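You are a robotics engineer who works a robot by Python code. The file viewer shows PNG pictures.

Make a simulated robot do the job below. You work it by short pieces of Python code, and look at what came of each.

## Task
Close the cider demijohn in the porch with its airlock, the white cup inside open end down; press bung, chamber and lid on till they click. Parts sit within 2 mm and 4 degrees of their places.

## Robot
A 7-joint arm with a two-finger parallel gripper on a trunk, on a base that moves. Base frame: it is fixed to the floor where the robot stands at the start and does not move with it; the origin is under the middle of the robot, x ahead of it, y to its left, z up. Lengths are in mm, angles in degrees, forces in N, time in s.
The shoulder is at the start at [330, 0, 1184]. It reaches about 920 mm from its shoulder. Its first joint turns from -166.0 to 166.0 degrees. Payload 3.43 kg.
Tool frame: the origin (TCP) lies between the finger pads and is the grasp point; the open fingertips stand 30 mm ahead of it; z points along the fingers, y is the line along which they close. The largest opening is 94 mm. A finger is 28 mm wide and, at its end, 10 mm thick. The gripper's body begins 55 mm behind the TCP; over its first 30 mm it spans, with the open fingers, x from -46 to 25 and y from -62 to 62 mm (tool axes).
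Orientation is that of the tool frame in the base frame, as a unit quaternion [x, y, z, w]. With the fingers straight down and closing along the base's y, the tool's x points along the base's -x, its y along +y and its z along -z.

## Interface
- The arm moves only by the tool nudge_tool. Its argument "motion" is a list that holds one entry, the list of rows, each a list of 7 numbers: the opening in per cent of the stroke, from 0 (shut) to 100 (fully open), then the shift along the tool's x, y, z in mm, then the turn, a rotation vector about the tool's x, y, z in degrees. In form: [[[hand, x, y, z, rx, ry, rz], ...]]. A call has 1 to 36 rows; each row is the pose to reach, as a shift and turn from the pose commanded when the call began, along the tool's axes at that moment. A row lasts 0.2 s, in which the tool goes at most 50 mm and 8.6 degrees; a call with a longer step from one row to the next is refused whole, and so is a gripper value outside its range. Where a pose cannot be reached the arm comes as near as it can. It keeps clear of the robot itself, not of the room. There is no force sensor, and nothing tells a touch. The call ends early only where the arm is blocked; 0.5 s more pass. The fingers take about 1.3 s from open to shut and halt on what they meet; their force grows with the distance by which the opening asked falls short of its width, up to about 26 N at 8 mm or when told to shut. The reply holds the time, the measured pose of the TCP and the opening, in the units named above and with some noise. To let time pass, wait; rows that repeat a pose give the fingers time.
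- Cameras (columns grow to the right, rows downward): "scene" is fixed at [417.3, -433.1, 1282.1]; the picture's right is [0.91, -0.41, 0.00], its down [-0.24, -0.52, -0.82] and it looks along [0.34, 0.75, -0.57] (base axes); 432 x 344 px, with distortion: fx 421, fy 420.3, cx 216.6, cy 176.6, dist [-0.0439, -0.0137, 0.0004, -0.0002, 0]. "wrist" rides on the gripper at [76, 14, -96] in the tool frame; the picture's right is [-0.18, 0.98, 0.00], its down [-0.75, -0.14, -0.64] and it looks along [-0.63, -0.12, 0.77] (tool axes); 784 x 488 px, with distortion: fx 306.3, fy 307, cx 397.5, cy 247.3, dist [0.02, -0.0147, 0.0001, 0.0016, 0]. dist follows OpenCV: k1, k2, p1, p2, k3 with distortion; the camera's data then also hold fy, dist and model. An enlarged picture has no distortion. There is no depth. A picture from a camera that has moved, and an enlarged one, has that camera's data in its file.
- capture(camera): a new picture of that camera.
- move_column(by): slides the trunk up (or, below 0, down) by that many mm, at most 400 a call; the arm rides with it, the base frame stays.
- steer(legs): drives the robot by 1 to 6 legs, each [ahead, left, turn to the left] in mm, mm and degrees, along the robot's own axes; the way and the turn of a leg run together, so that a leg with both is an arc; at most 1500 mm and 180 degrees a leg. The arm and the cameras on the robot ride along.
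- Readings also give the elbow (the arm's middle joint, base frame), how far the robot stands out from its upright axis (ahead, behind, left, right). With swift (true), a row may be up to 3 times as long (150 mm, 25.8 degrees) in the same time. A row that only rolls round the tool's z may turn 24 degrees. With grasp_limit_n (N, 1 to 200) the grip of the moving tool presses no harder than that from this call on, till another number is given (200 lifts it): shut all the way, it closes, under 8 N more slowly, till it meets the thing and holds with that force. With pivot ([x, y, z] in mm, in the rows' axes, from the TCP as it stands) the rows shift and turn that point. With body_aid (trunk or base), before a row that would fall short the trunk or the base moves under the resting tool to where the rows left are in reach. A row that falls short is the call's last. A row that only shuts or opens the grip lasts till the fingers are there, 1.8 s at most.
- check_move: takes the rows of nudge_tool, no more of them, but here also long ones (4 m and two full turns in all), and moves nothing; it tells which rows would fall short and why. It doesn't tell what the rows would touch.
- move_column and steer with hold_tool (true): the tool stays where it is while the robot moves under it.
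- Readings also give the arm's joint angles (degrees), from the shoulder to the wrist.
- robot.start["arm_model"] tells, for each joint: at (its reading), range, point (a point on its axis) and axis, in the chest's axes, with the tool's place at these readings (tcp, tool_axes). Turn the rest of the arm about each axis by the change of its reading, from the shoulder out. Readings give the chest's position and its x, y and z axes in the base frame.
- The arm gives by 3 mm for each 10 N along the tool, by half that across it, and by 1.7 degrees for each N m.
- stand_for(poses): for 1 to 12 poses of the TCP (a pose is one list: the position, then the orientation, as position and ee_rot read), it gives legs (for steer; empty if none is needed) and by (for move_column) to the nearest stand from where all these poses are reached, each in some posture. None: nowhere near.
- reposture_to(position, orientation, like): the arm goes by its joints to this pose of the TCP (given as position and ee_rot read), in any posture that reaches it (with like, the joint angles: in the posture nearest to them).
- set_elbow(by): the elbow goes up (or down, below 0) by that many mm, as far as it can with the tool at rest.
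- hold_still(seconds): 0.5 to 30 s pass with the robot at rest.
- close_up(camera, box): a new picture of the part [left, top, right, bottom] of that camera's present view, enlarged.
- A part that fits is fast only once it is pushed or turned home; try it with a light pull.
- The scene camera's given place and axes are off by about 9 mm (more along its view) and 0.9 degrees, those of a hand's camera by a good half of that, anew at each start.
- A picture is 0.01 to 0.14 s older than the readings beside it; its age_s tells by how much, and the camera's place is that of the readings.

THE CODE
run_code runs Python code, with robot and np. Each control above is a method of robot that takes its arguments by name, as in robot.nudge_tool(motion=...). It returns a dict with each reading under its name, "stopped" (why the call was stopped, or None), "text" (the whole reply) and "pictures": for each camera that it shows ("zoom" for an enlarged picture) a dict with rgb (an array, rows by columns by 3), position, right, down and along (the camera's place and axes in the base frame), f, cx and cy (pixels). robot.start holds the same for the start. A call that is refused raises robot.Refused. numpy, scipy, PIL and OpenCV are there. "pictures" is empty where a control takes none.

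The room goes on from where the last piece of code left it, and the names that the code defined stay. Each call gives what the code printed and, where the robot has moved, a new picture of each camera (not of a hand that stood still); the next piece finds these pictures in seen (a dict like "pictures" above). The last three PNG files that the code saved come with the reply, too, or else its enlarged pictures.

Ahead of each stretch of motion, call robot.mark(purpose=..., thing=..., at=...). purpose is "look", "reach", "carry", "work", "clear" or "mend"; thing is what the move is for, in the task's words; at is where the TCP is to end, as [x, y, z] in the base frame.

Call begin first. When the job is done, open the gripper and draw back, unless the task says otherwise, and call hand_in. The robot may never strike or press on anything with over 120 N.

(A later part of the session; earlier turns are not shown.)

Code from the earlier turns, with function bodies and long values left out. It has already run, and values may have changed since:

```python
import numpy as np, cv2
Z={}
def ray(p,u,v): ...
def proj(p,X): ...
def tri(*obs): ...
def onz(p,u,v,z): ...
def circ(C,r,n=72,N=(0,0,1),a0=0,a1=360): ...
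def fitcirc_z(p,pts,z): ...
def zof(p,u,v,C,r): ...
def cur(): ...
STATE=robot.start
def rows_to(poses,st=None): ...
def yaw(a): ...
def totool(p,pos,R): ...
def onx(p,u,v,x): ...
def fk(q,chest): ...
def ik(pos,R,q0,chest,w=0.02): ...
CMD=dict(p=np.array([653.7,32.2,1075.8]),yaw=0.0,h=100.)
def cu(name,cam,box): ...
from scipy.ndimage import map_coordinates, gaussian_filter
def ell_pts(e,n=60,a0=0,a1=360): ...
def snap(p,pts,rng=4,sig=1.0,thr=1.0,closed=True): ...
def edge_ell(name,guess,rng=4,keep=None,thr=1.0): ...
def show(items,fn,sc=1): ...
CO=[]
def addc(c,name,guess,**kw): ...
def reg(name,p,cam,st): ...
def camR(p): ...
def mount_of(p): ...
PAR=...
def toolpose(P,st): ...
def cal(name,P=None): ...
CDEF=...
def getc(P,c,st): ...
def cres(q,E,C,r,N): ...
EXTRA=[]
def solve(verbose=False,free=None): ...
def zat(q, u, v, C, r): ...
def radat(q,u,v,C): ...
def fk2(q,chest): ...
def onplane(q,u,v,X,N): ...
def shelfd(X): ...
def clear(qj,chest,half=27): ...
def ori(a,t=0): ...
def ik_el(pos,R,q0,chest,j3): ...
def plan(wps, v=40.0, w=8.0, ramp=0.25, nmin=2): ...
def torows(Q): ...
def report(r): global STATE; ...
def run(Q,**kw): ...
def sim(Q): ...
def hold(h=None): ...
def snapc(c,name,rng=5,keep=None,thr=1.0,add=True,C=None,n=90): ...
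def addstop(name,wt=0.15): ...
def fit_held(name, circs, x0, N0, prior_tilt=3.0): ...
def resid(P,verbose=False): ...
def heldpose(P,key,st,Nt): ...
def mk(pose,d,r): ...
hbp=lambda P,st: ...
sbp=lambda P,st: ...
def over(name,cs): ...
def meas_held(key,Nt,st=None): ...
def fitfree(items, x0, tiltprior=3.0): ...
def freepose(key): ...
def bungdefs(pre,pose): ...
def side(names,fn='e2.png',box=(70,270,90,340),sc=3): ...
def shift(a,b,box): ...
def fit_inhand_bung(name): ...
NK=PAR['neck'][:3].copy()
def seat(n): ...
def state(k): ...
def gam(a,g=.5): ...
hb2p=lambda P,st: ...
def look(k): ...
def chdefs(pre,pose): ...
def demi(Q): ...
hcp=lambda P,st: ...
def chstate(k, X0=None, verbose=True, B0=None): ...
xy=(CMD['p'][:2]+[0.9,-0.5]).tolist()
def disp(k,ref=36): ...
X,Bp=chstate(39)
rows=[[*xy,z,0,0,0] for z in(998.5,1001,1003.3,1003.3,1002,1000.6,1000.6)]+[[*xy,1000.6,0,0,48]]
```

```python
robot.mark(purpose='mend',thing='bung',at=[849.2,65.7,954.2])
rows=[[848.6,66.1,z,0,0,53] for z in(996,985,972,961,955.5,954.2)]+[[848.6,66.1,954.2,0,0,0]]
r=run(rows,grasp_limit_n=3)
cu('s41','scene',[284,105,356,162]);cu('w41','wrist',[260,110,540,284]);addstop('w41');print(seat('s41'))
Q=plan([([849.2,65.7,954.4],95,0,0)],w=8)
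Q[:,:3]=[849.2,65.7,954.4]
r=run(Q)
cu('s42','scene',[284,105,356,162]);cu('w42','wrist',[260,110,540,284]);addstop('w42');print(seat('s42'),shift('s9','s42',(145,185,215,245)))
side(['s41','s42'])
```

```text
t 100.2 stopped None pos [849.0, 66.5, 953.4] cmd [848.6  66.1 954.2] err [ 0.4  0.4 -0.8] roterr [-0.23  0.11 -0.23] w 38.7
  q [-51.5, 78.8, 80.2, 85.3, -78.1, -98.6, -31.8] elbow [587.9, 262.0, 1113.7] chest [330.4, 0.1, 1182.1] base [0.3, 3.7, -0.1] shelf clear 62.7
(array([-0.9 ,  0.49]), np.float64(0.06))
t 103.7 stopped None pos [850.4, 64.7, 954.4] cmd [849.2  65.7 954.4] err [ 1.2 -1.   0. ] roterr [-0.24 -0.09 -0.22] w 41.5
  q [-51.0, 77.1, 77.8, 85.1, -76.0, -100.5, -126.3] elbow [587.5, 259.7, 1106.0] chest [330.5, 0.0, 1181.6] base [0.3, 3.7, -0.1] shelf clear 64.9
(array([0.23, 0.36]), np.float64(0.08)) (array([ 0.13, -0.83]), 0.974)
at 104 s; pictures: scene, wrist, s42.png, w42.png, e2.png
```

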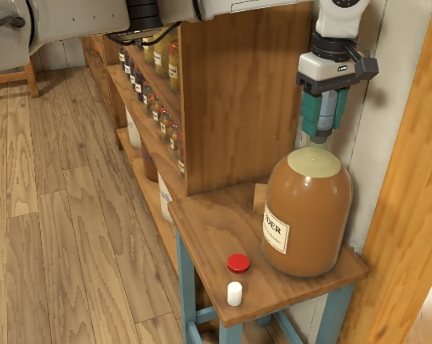

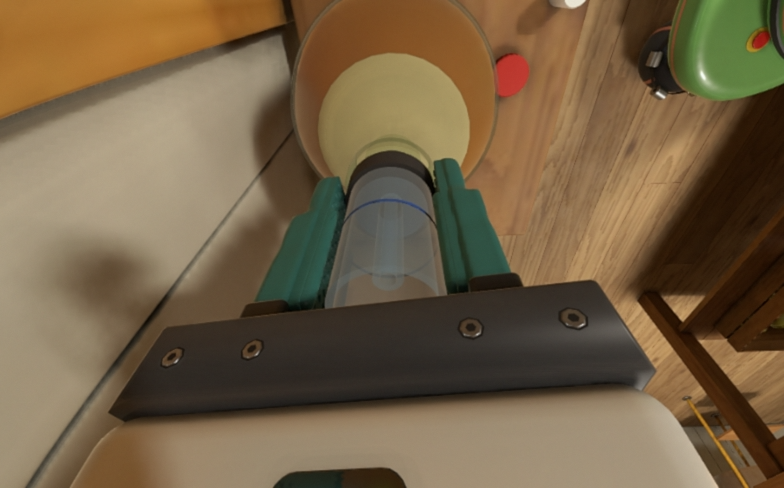

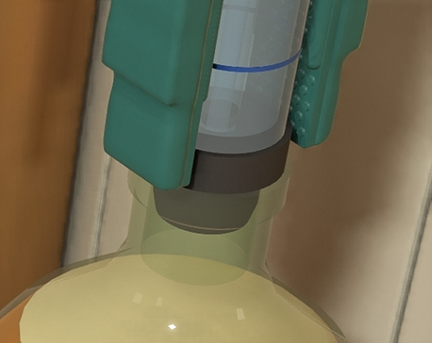

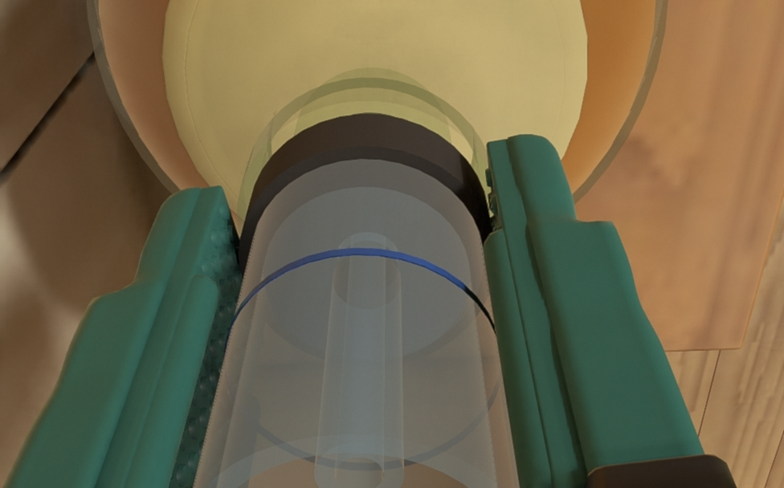

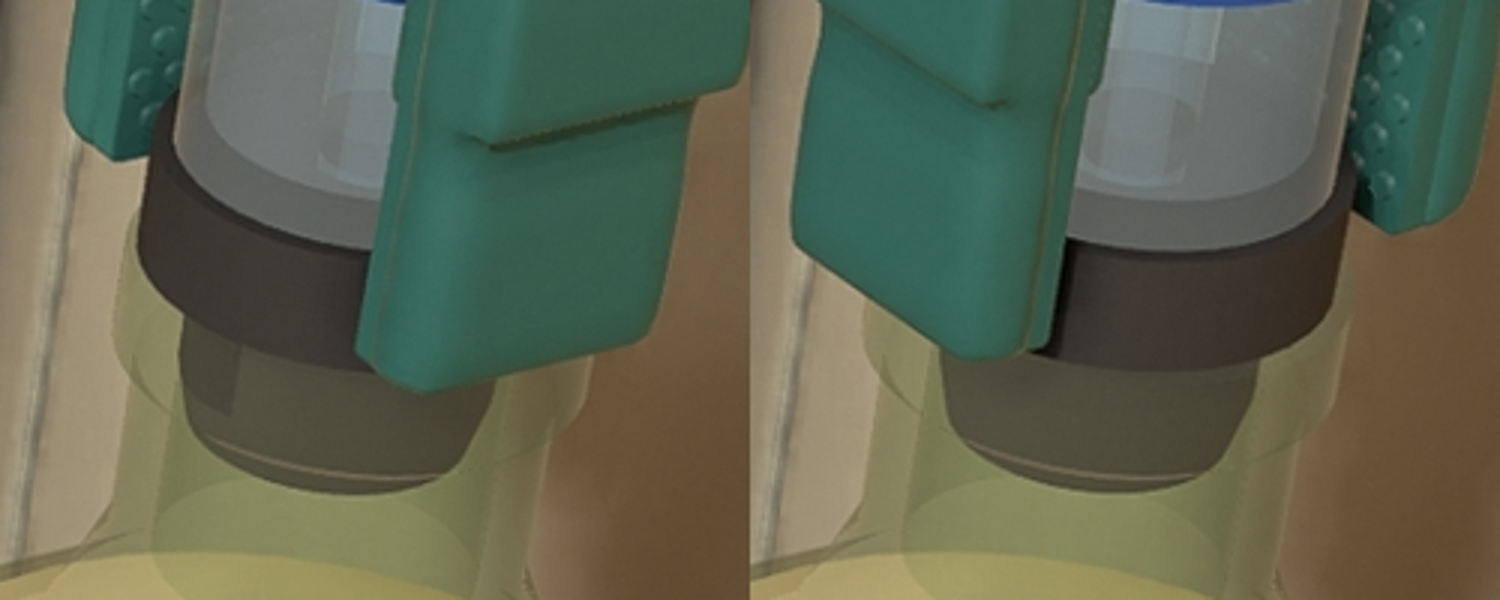

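```python
robot.mark(purpose='work',thing='bung',at=[849.2,65.7,957.2])
r=run([[849.2,65.7,z,95,0,0] for z in(954.9,955.6,956.4,957.2)],grasp_limit_n=3)
cu('s43','scene',[284,105,356,162]);cu('w43','wrist',[260,110,540,284]);addstop('w43');print(shift('s42','s43',(145,185,260,245)),shift('s42','s43',(100,60,190,195)))
side(['s42','s43'])
```

```text
t 104.8 stopped None pos [850.5, 67.0, 955.4] cmd [849.2  65.7 957.2] err [ 1.3  1.3 -1.8] roterr [-0.09  0.24 -0.22] w 41.5
  q [-50.8, 77.2, 77.7, 84.9, -76.1, -100.9, -126.3] elbow [590.3, 257.7, 1108.7] chest [330.5, 0.2, 1181.6] base [0.3, 3.7, -0.1] shelf clear 64.8
(array([-0.01,  0.01]), 0.991) (array([ 0.06, -6.86]), 0.976)
at 105 s; pictures: scene, wrist, s43.png, w43.png, e2.png
```

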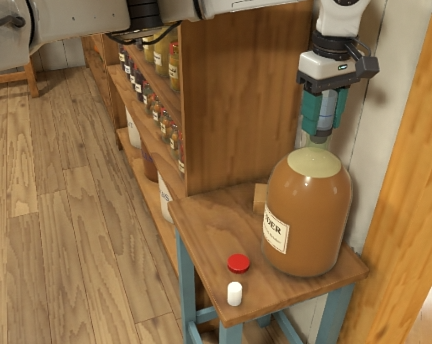

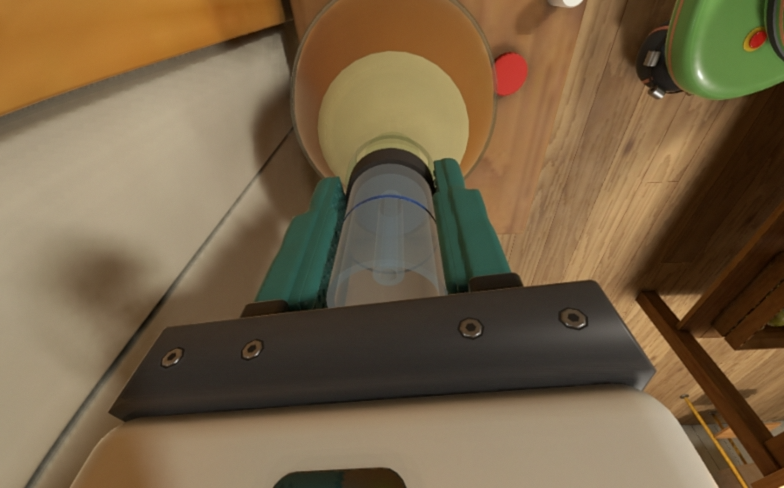

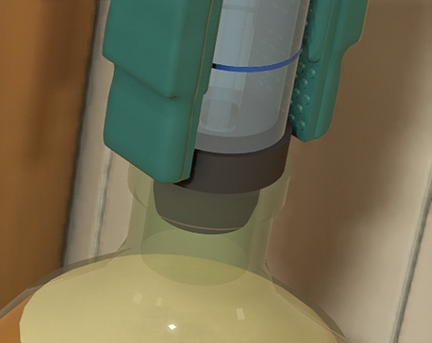

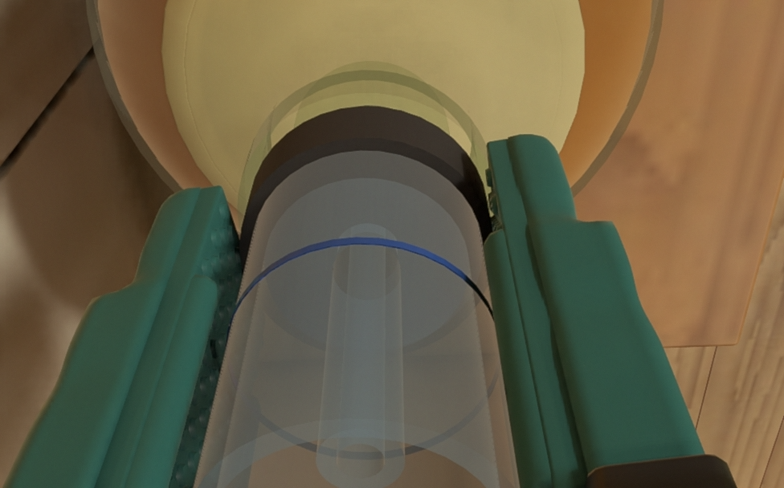

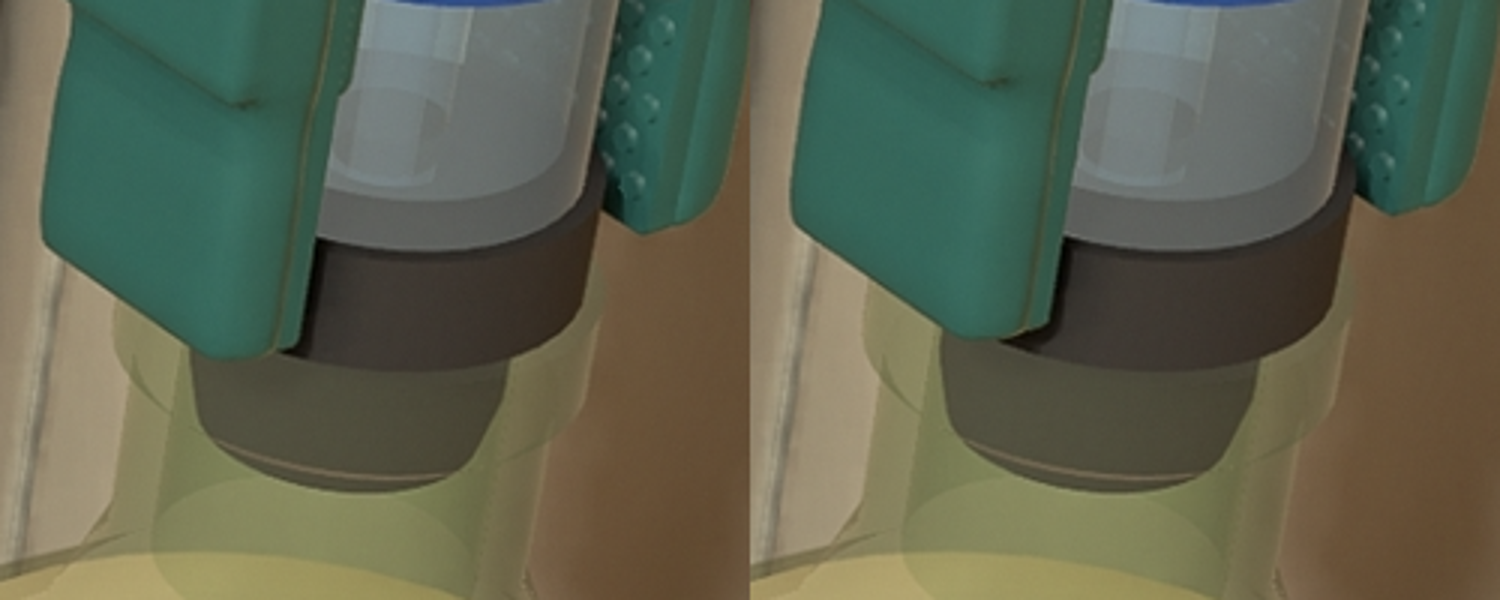

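```python
robot.mark(purpose='work',thing='bung',at=[849.2,65.7,944])
xy=[849.2,65.9]
r=run([[*xy,z,95,0,0] for z in(956,954.6,953.6,953.6)],grasp_limit_n=3)
r=run([[*xy,z,95,0,0] for z in(953.6,953.6,951,948,945.5,944,944,944)],grasp_limit_n=200)
cu('s44','scene',[284,105,356,162]);cu('w44','wrist',[260,110,540,284]);addstop('w44');print(seat('s44'),shift('s43','s44',(145,185,260,245)),shift('s42','s44',(100,60,190,195)))
side(['s43','s44'])
```

```text
t 105.7 stopped None pos [851.8, 66.5, 955.2] cmd [849.2  65.9 953.6] err [2.6 0.6 1.6] roterr [-0.18  0.32 -0.22] w 41.5
  q [-50.8, 77.1, 77.7, 84.7, -76.1, -100.9, -125.9] elbow [590.3, 257.7, 1108.7] chest [330.3, 0.0, 1181.7] base [0.3, 3.7, -0.1] shelf clear 65.0
t 107.4 stopped None pos [850.1, 64.7, 951.6] cmd [849.2  65.9 944. ] err [ 0.9 -1.2  7.6] roterr [-0.08 -0.08  0.27] w 40.8
  q [-51.0, 76.7, 77.7, 85.0, -75.5, -100.6, -126.5] elbow [587.2, 261.2, 1104.6] chest [330.0, 0.0, 1181.8] base [0.3, 3.7, -0.1] shelf clear 65.6
(array([-0.14, -0.09]), np.float64(0.08)) (array([-0.13,  0.88]), 0.977) (array([-0.95,  3.9 ]), 0.986)
at 107 s; pictures: scene, wrist, s44.png, w44.png, e2.png
```

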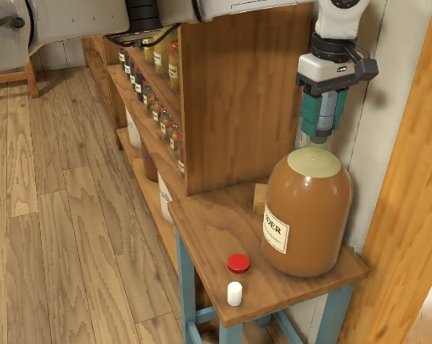

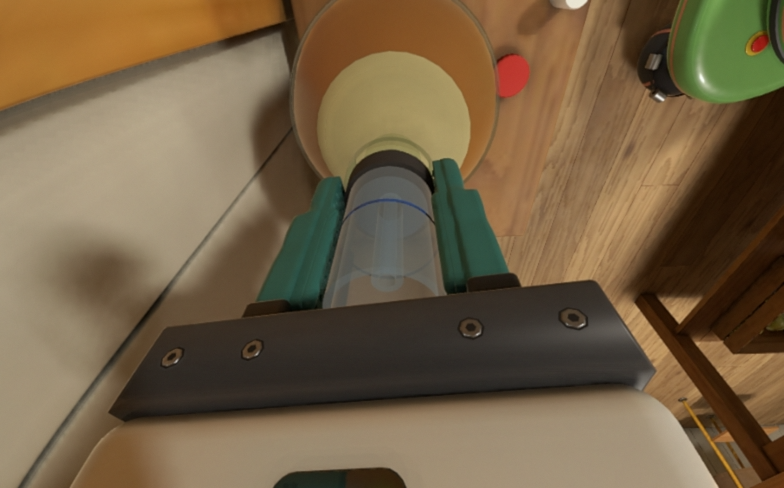

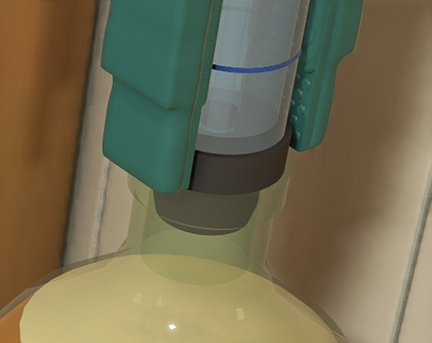

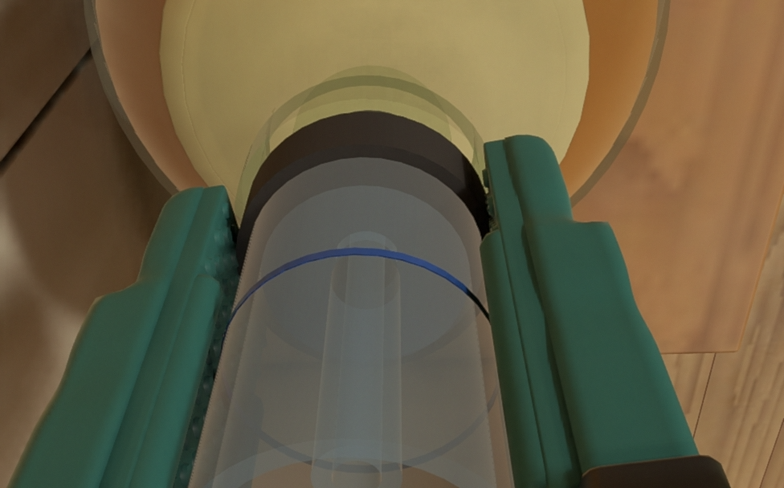

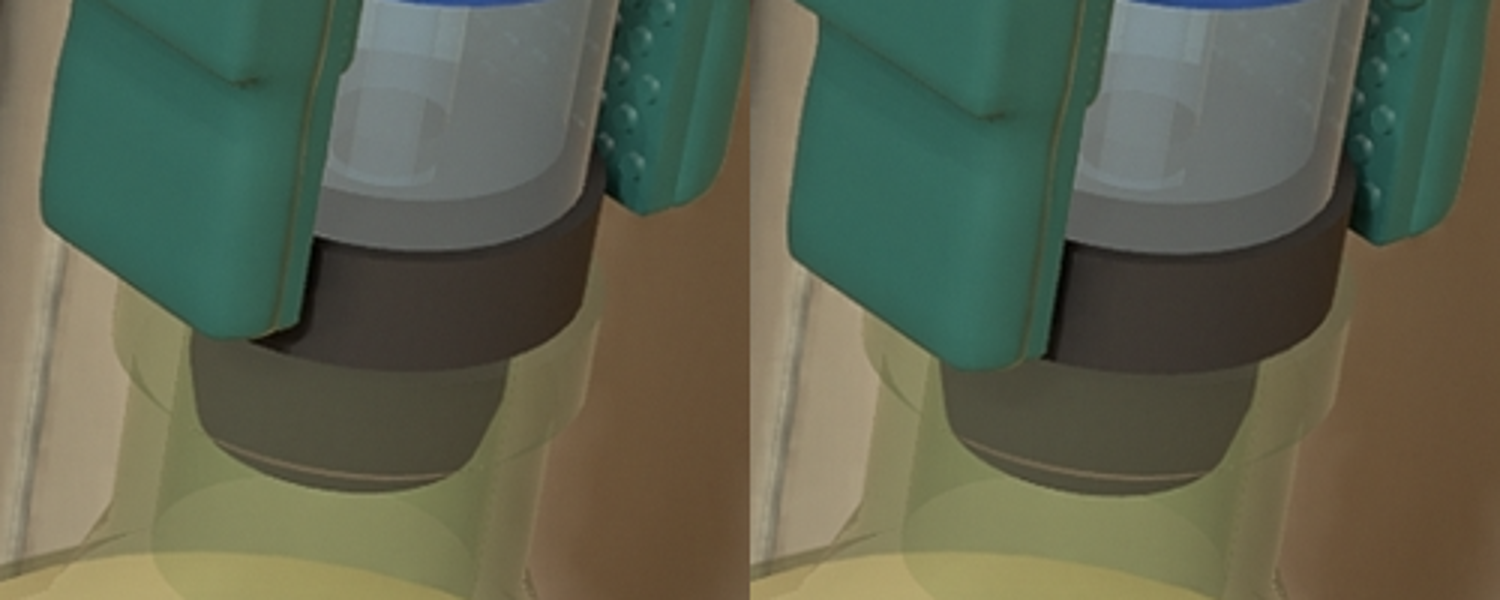

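```python
robot.mark(purpose='work',thing='bung',at=[*xy,954.8])
r=run([[*xy,z,95,0,0] for z in(946,949,951.3,952.8,953.9,954.6,954.8)])
cu('s45','scene',[284,105,356,162]);cu('w45','wrist',[260,110,540,284]);addstop('w45');print(seat('s45'),shift('s44','s45',(145,185,260,245)),shift('s44','s45',(100,60,190,195)))
side(['s44','s45'])
cu('s45cup','scene',[200,250,272,307]);print('cup/lid moved',shift('s_lid','s45cup',(150,180,270,320)),shift('s_lid','s45cup',(150,22,300,150)))
```

```text
t 108.9 stopped None pos [850.2, 64.6, 951.6] cmd [849.2  65.9 954.8] err [ 1.  -1.3 -3.2] roterr [-0.17  0.15  0.27] w 40.8
  q [-50.9, 76.7, 77.5, 85.0, -75.5, -100.9, -126.6] elbow [589.5, 259.5, 1104.6] chest [331.9, 0.3, 1181.0] base [0.3, 3.7, -0.1] shelf clear 64.4
(array([-0.11, -0.06]), np.float64(0.05)) (array([ 0.03, -0.03]), 0.999) (array([ 0.21, -0.21]), 0.994)
cup/lid moved (array([-0.,  0.]), 1.0) (array([-0.01, -0.  ]), 0.998)
at 109 s; pictures: scene, wrist, w45.png, e2.png, s45cup.png
```

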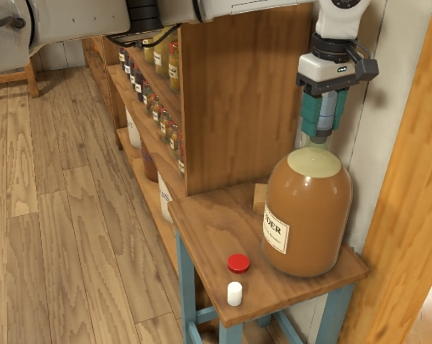

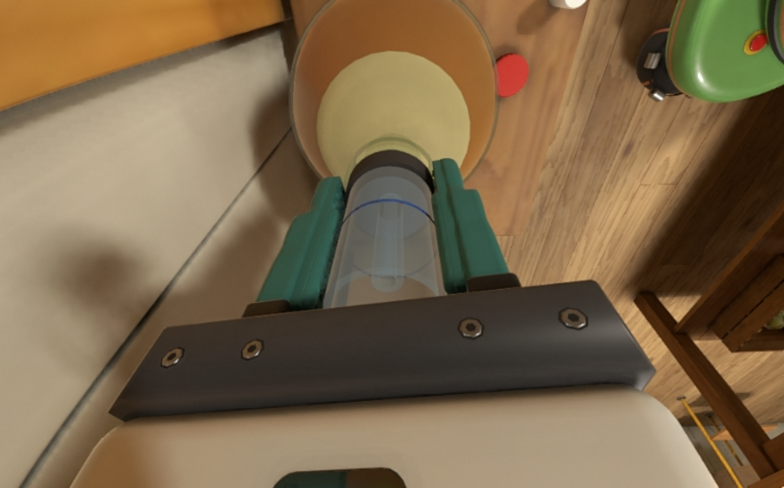

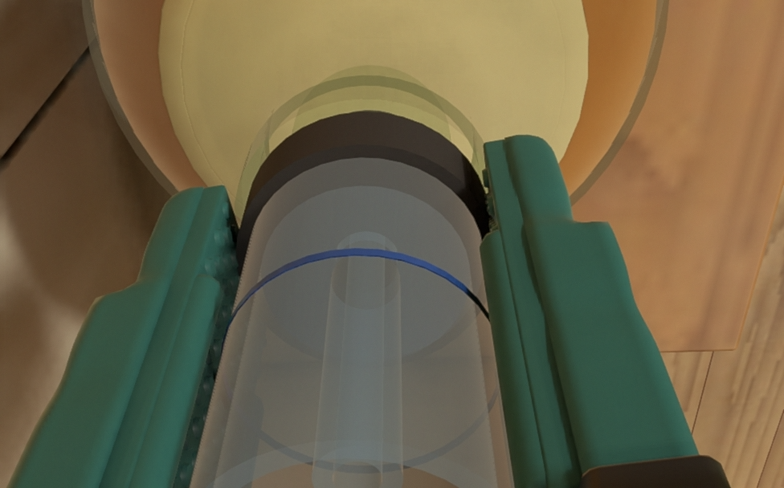

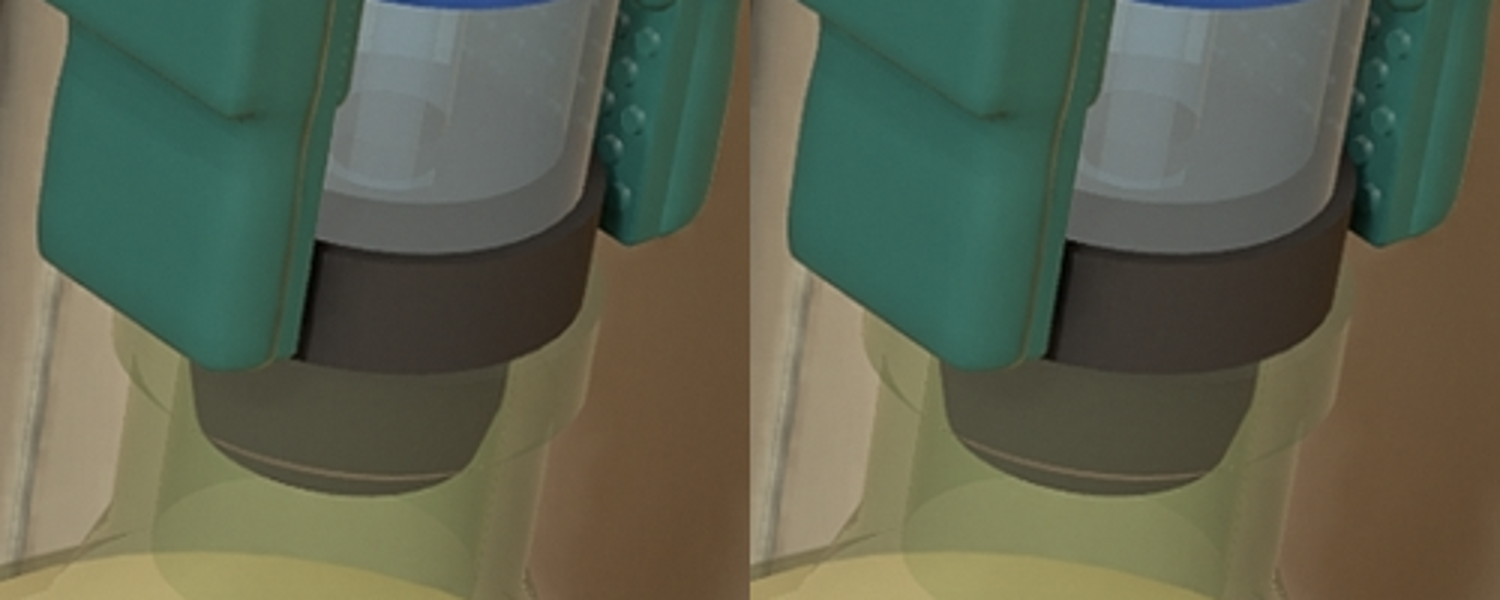

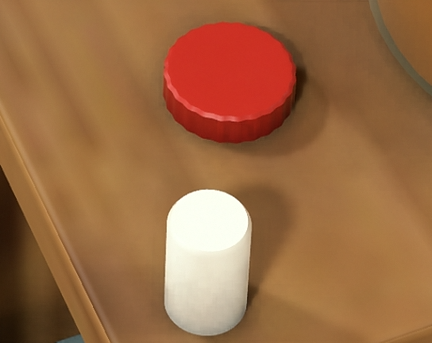

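```python
robot.mark(purpose='clear',thing='bung',at=[849.2,65.9,1032])
r=run([[*xy,953.2,95,0,0],[*xy,952.4,95,0,0],[*xy,952.4,95,0,56]])
r=robot.move_column(by=80);CMD['p']=CMD['p']+[0,0,80];report(r)
cu('s46','scene',[280,85,366,153]);cu('w46','wrist',[290,70,490,195]);addstop('w46')
cup=PAR['cup'];G=np.array([cup[0]-.5,cup[1]+.5,cup[2]+30-5.5])
Q=plan([([800,52,1030],80,0,54),([700,20,930],35,0,50),([G[0]+2,G[1],780],2,0,46),(G+[0,0,22],0,0,46)],v=40)
print(demi(Q),Q[:,:4].round(0).tolist());sim(Q)
```

```text
t 110.1 stopped None pos [850.4, 65.7, 954.4] cmd [849.2  65.9 952.4] err [ 1.2 -0.2  2. ] roterr [-0.08 -0.08  0.11] w 52.7
  q [-50.8, 76.7, 77.4, 84.9, -75.4, -100.9, -126.2] elbow [589.4, 260.3, 1104.1] chest [331.8, 0.2, 1181.2] base [0.3, 3.7, -0.1] shelf clear 64.7
t 111.6 stopped None pos [849.7, 65.2, 1031.9] cmd [ 849.2   65.9 1032.4] err [ 0.5 -0.7 -0.5] roterr [-0.08 -0.08  0.11] w 52.7
  q [-50.9, 77.0, 78.0, 84.9, -75.8, -100.4, -126.3] elbow [587.6, 256.0, 1187.7] chest [330.2, 0.0, 1263.5] base [0.3, 3.7, -0.1] shelf clear 65.3
[68, 67, 67, 65, 62, 59, 63, 76, 87, 86, 87, 90, 89, 73, 62, 58, 58, 58, 58] [[846.0, 65.0, 1032.0, 94.0], [838.0, 63.0, 1032.0, 92.0], [823.0, 59.0, 1032.0, 88.0], [805.0, 54.0, 1030.0, 82.0], [785.0, 47.0, 1027.0, 74.0], [764.0, 41.0, 1016.0, 67.0], [745.0, 35.0, 999.0, 59.0], [728.0, 29.0, 978.0, 51.0], [712.0, 24.0, 955.0, 43.0], [700.0, 20.0, 931.0, 35.0], [691.0, 17.0, 906.0, 27.0], [684.0, 14.0, 879.0, 20.0], [677.0, 12.0, 847.0, 12.0], [671.0, 10.0, 809.0, 5.0], [668.0, 9.0, 773.0, 2.0], [667.0, 9.0, 744.0, 1.0], [666.0, 9.0, 723.0, 0.0], [666.0, 9.0, 711.0, 0.0], [666.0, 9.0, 707.0, 0.0]]
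19 rows; shelf clearance [65.5, 66.1, 67.5, 70.4, 74.7, 80.8, 88.0, 95.8, 103.3, 110.0, 115.4, 120.3, 125.2, 130.6, 136.4, 141.7, 145.7, 148.3, 149.2] end q [-62.32  59.   120.4   96.07 -52.97 -67.86 -49.85] every row is in reach
at 112 s; pictures: scene, wrist, s46.png, w46.png
```

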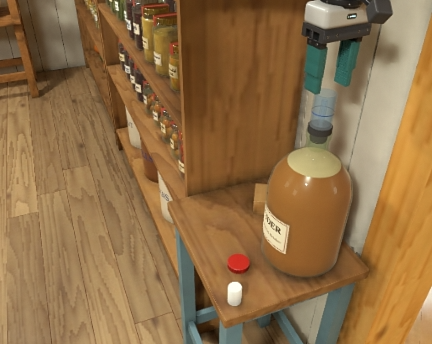

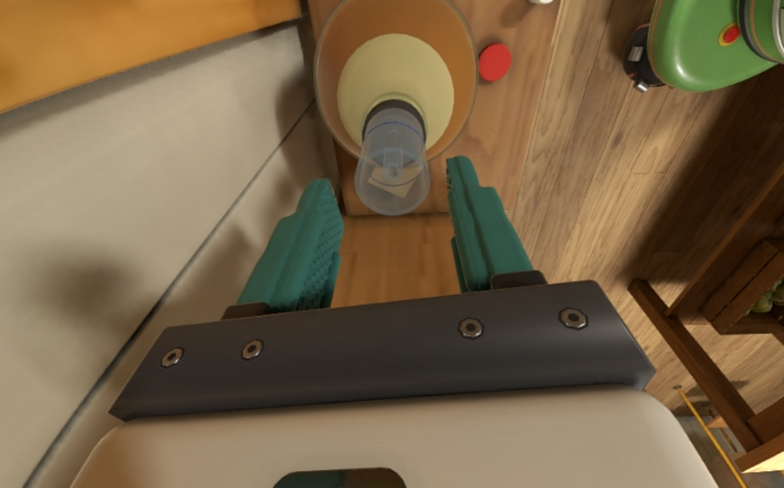

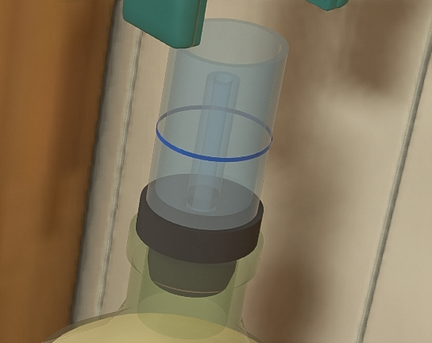

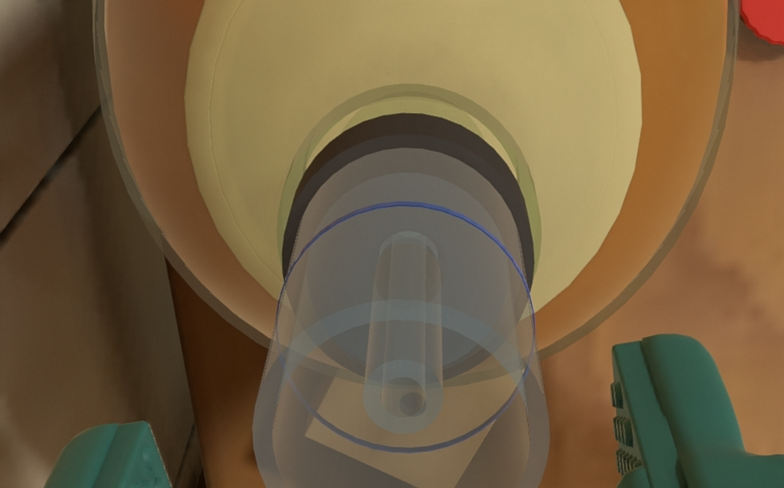

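```python
Q=plan([([795,51,1034],79,0,54),([700,20,930],35,0,50),([G[0]+2,G[1],780],2,0,46),(G,0,0,46)],v=40)
if sim(Q)>10:
    robot.mark(purpose='reach',thing='white cup',at=G.tolist())
    r=run(Q)
    cu('w47','wrist',[290,105,510,242]);cu('s47','scene',[200,255,272,312]);addstop('w47');PAR['d%s'%STATE['time_s']]=np.zeros(6)
    show([over('w47',['cup']),over('s47',['cup'])],'e.png')
```

```text
20 rows; shelf clearance [65.5, 66.0, 67.2, 69.9, 73.8, 79.4, 86.4, 94.1, 101.8, 108.8, 114.5, 119.4, 124.1, 129.3, 135.1, 141.4, 146.8, 150.9, 153.4, 154.3] end q [-61.83  57.07 121.2   92.47 -51.97 -65.73 -48.54] every row is in reach
t 115.8 stopped None pos [666.5, 7.5, 683.9] cmd [666.33   9.06 684.64] err [ 0.17 -1.56 -0.74] roterr [ 0.11 -0.11  0.11] w 43.4
  q [-60.9, 57.6, 121.7, 92.1, -52.3, -64.9, -49.6] elbow [505.8, 248.6, 1048.1] chest [330.6, 0.2, 1264.3] base [0.3, 3.7, -0.1] shelf clear 151.5
at 116 s; pictures: scene, wrist, w47.png, s47.png, e.png
```

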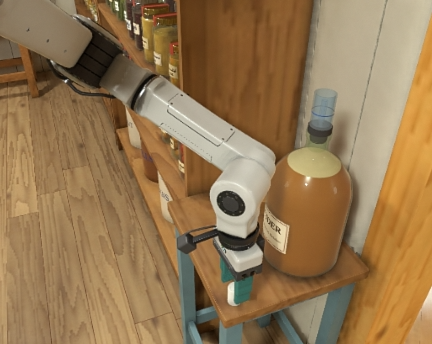

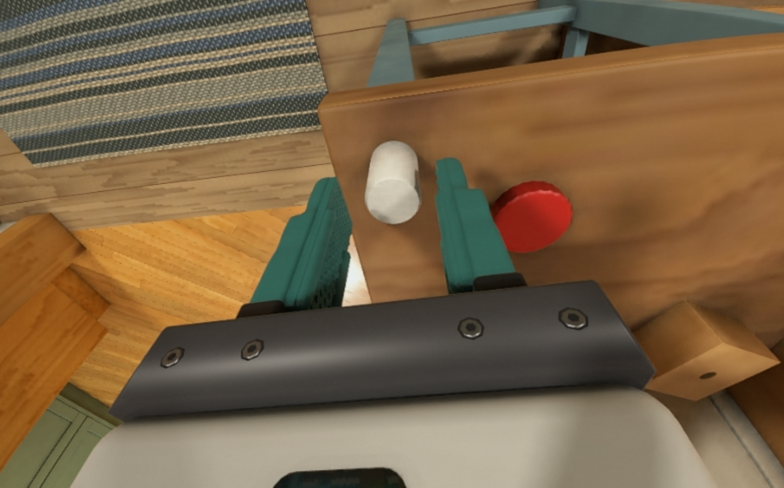

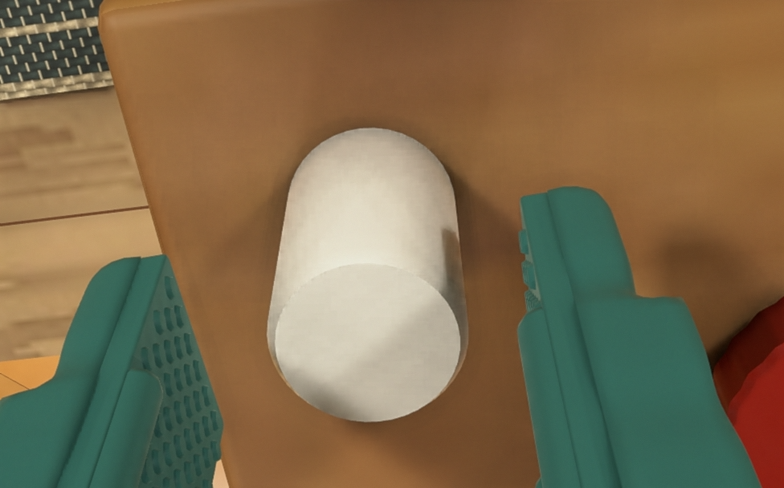

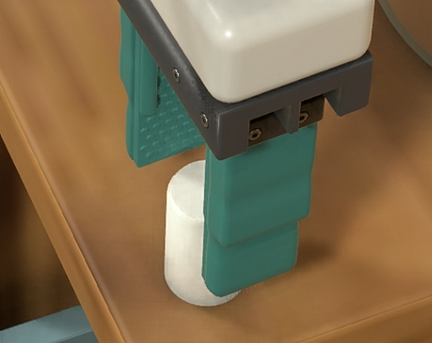

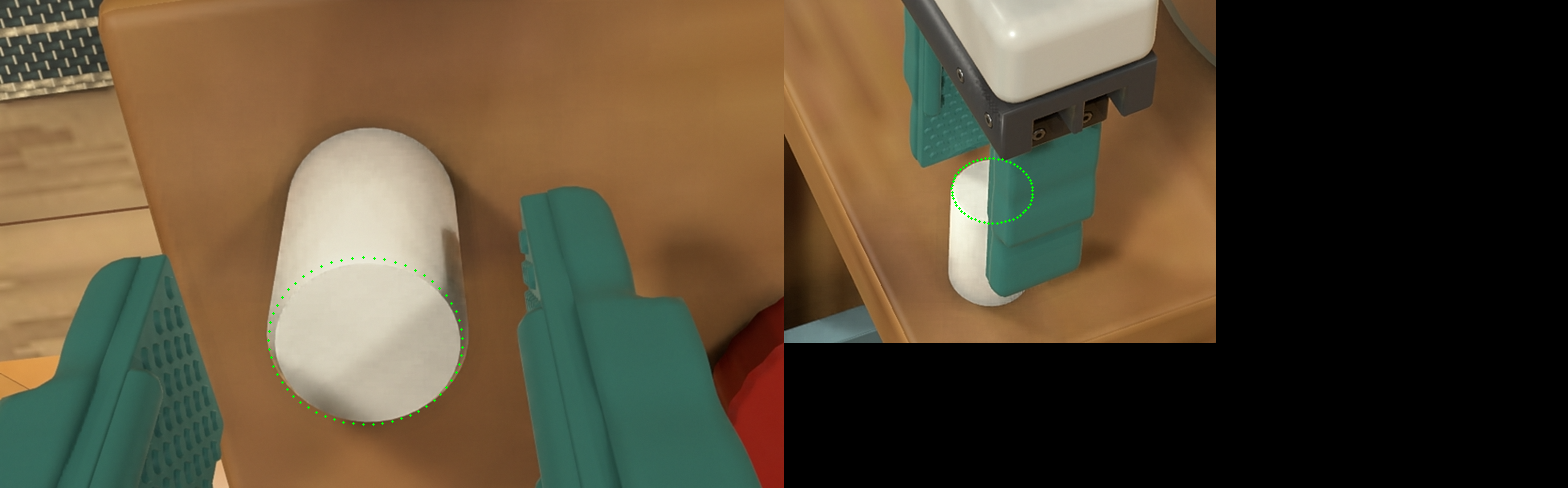

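```python
key='d%s'%STATE['time_s']
CO[:]=[x for x in CO if x[0]!='cup']
PAR['cup']=np.array([666.8,8.6,660.,12.]);PAR['cupd']=np.array([40.,13.1])
def cupdefs(pre,pose):
    CDEF[pre+'_t']=mk(pose,lambda P:0,lambda P:P['cup'][3]);CDEF[pre+'_b']=mk(pose,lambda P:P['cupd'][0],lambda P:P['cupd'][1])
cupdefs('cu',lambda P,st:(P['cup'][:3],np.array([0,0,1.])))
snapc('cu_t','w47',rng=5,keep=lambda u,v:v<300 or v>395 or u>440,thr=.7);snapc('cu_b','w47',rng=6,keep=lambda u,v:v<180)
snapc('cu_t','s_lid',rng=3,keep=lambda u,v:v<203);snapc('cu_b','s_lid',rng=3,keep=lambda u,v:v>308)
snapc('cu_t','w_lid',rng=3,keep=lambda u,v:v>222);snapc('cu_b','w_lid',rng=3,keep=lambda u,v:v<135)
solve(free=['cup','cupd',key]);t,R=toolpose(PAR,STATE);rel=PAR['cup'][:3]-t;print(rel,PAR[key])
q=cal('w47');print([radat(q,*uv,PAR['cup']) for uv in((267,335),(275,270),(285,205),(468,335),(462,260),(455,195))])
cu('w47lid','wrist',[470,165,601,262])
show([(n,[E for c,m,E in CO if m==n]) for n in('w47','s_lid')],'e.png')
```

```text
cu_t w47 67 shift [0.02 0.16 0.34] med 0.13
cu_b w47 33 shift [-0.58  0.26  1.35] med 0.05
cu_t s_lid 28 shift [0.24 0.   0.38] med 0.09
cu_b s_lid 39 shift [0.33 0.08 0.26] med 0.03
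cu_t w_lid 13 shift [ 0.26 -0.6   0.24] med 0.51
cu_b w_lid 39 shift [0.03 0.33 0.61] med 0.04
cost 79.8
cup [667.09   8.78 660.25  11.99] +- [0.07 0.07 0.16 0.04]
cupd [39.86 13.28] +- [0.22 0.07]
[  0.36   1.09 -23.26] [ 0.35  0.01 -0.25  0.   -0.04 -0.  ]
[(-12.98, 661.8), (-13.31, 644.9), (-13.4, 624.4), (13.1, 660.4), (13.36, 640.3), (13.36, 618.8)]
at 116 s; pictures: w47lid.png, e.png
```

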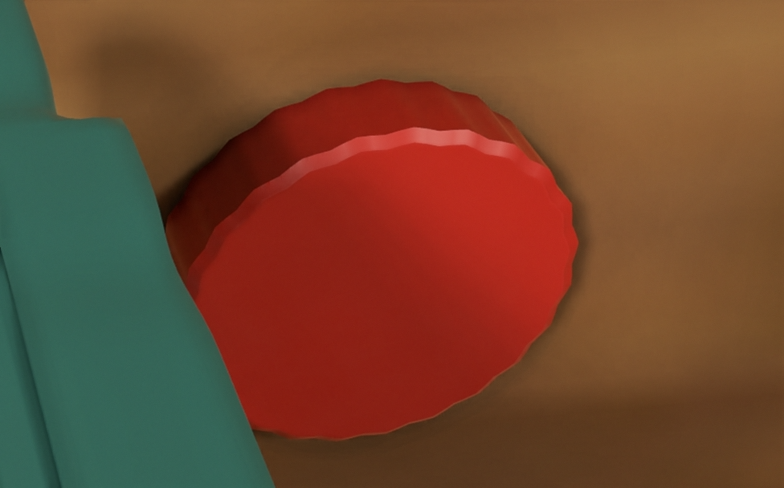

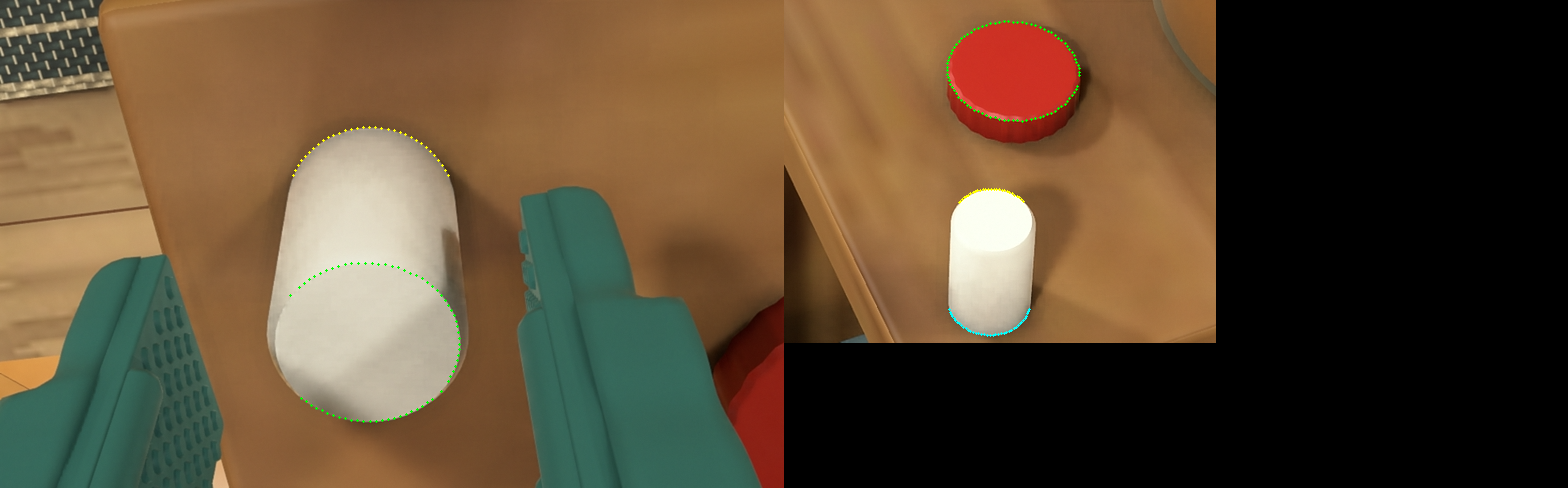

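```python
G2=CMD['p']+[0.4,1.0,0]
robot.mark(purpose='reach',thing='white cup',at=G2.tolist())
r=run([[*G2,0,0,38],[*G2,0,0,0]],grasp_limit_n=12)
if 22<r['width']<28:
    T=np.array([849.3,65.9,1063.])
    Q=plan([([668,11,760],0,0,0),([700,20,930],0,0,0),([765,40,1052],0,0,0),([820,57,1072],0,0,0),(T,0,0,0)],v=40)
    print(Q[:,:3].round(0).tolist())
    if sim(Q)>10:
        robot.mark(purpose='carry',thing='white cup',at=T.tolist())
        r=run(Q)
        cu('w48','wrist',[290,100,500,231]);cu('s48','scene',[280,55,366,123]);addstop('w48');PAR['d%s'%STATE['time_s']]=np.zeros(6)
```

```text
t 117.5 stopped None pos [667.0, 8.8, 685.2] cmd [666.73  10.06 684.64] err [ 0.27 -1.26  0.56] roterr [0.   0.   0.11] w 25.6
  q [-61.0, 57.7, 121.6, 92.2, -52.4, -64.9, -49.5] elbow [503.2, 248.6, 1051.5] chest [330.6, 0.2, 1264.3] base [0.3, 3.7, -0.1] shelf clear 151.1
[[667.0, 10.0, 689.0], [667.0, 10.0, 703.0], [667.0, 10.0, 725.0], [668.0, 11.0, 756.0], [670.0, 12.0, 794.0], [676.0, 13.0, 831.0], [684.0, 16.0, 869.0], [693.0, 18.0, 905.0], [704.0, 21.0, 942.0], [716.0, 25.0, 977.0], [732.0, 30.0, 1011.0], [754.0, 37.0, 1042.0], [784.0, 46.0, 1063.0], [812.0, 55.0, 1071.0], [833.0, 61.0, 1070.0], [845.0, 65.0, 1065.0], [849.0, 66.0, 1063.0]]
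17 rows; shelf clearance [150.1, 147.0, 142.0, 135.4, 127.5, 119.1, 110.6, 102.4, 94.9, 87.8, 81.0, 73.9, 66.2, 60.7, 57.9, 57.0, 56.8] end q [-51.85  88.87  88.11  85.1  -88.72 -91.79 -33.19] every row is in reach
t 121.4 stopped None pos [851.4, 63.4, 1063.4] cmd [ 849.3   65.9 1063. ] err [ 2.1 -2.5  0.4] roterr [0.   0.   0.11] w 25.6
  q [-51.0, 83.5, 80.9, 84.9, -82.5, -98.3, -33.0] elbow [590.3, 265.6, 1227.3] chest [330.5, 0.9, 1262.7] base [0.3, 3.7, -0.1] shelf clear 58.9
at 121 s; pictures: scene, wrist, w48.png, s48.png
```

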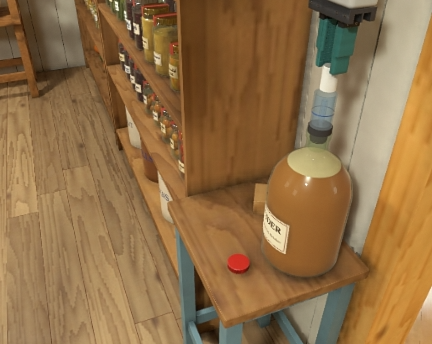

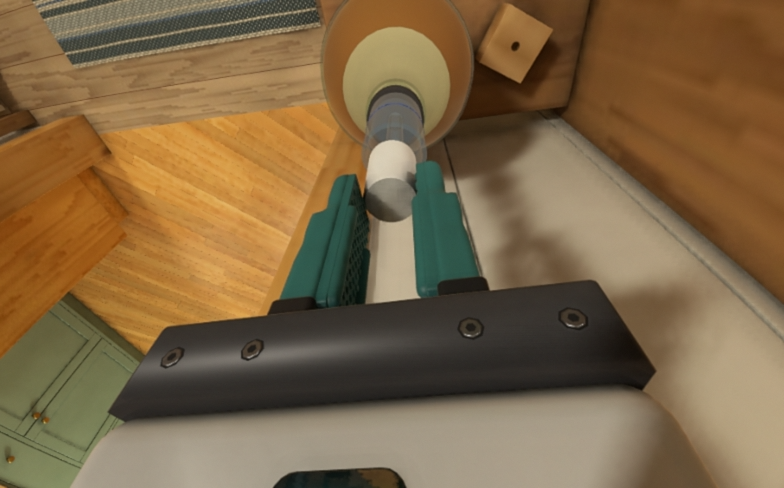

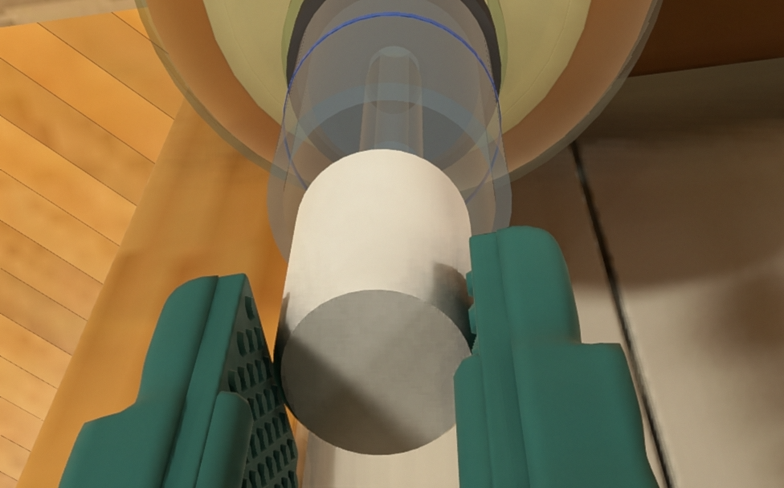

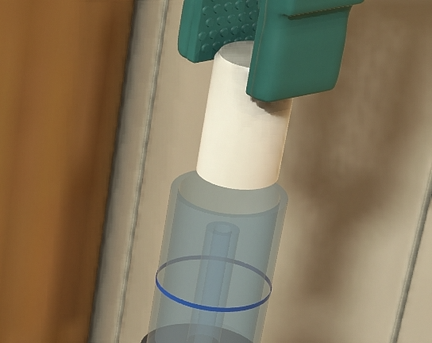

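```python
key='d%s'%STATE['time_s']
PAR['hu']=np.array([0,0,24.,0,0]);hup=lambda P,st:heldpose(P,'hu',st,np.array([0,0,-1.]));cupdefs('hu',hup)
PAR['c2']=np.r_[NK+[0,0,71.9],0,0];chdefs('c2',freepose('c2'))
PAR['d%s'%Z['w46']['state']['time_s']]=np.zeros(6)
snapc('c2_o','s46',rng=3,keep=lambda u,v:u>212,thr=.5);snapc('c2_b','s46',rng=3,keep=lambda u,v:v>208,thr=.5)
snapc('c2_o','w46',rng=7,keep=lambda u,v:v<330 or v>400,thr=.6);snapc('c2_i','w46',rng=7,keep=lambda u,v:v<350 or v>400,thr=.6);snapc('c2_b','w46',rng=7,keep=lambda u,v:v<190)
snapc('c2_o','s48',rng=3,keep=lambda u,v:v>186,thr=.5);snapc('c2_i','s48',rng=3,keep=lambda u,v:v>192,thr=.5)
snapc('c2_o','w48',rng=8,keep=lambda u,v:v<110 or (v>200 and v<250 and u<300),thr=.6);snapc('c2_i','w48',rng=8,keep=lambda u,v:v<135,thr=.6)
snapc('hu_t','w48',rng=8,keep=lambda u,v:300<u<450);snapc('hu_b','w48',rng=8,keep=lambda u,v:v<200)
snapc('hu_b','s48',rng=5,keep=lambda u,v:v>176);snapc('hu_t','s48',rng=5,keep=lambda u,v:u<243 and v>52)
EXTRA.append(lambda P:P['c2'][3:]/.15)
solve(free=['hu','c2',key,'d%s'%Z['w46']['state']['time_s']])
C,N=hup(PAR,STATE);print('cup top',C,'N',N*57.3,'bottom',C-40*N,'chamber',PAR['c2'],PAR[key])
show([(n,[E for c,m,E in CO if m==n]) for n in('w48','s48','w46','s46')],'e.png')
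```

```text
c2_o s46 35 shift [ 0.02 -0.02  0.23] med 0.05
c2_b s46 39 shift [-0.03 -0.06  0.15] med 0.03
c2_o w46 35 shift [-0.31 -0.82  0.45] med 0.11
c2_i w46 33 shift [-0.32 -0.85  0.47] med 0.08
c2_b w46 24 shift [-0.21 -0.75  0.32] med 0.08
c2_o s48 19 shift [-0.11 -0.1   0.27] med 0.08
c2_i s48 44 shift [0.11 0.06 0.16] med 0.06
c2_o w48 25 shift [ 0.26 -0.71  0.17] med 0.08
c2_i w48 24 shift [ 0.3  -0.72  0.  ] med 0.07
hu_t w48 48 shift [ 0.3   0.05 -0.68] med 0.11
hu_b w48 31 shift [ 0.16  0.03 -0.89] med 0.05
hu_b s48 40 shift [-0.46  0.85 -0.03] med 0.07
hu_t s48 14 shift [-0.45  0.49  0.2 ] med 0.03
cost 83.8
hu [-0.1   0.09 24.33  0.    0.24] +- [0.12 0.07 0.21 0.13 0.1 ]
c2 [849.55  64.85 992.2    0.01  -0.04] +- [0.3  0.33 0.21 0.08 0.09]
cup top [ 850.69   63.87 1039.45] N [ 0.16  0.03 57.3 ] bottom [850.58  63.85 999.45] chamber [849.55  64.85 992.2    0.01  -0.04] [-0.71  0.27  0.55  0.01  0.02  0.  ]
at 121 s; pictures: e.png
```

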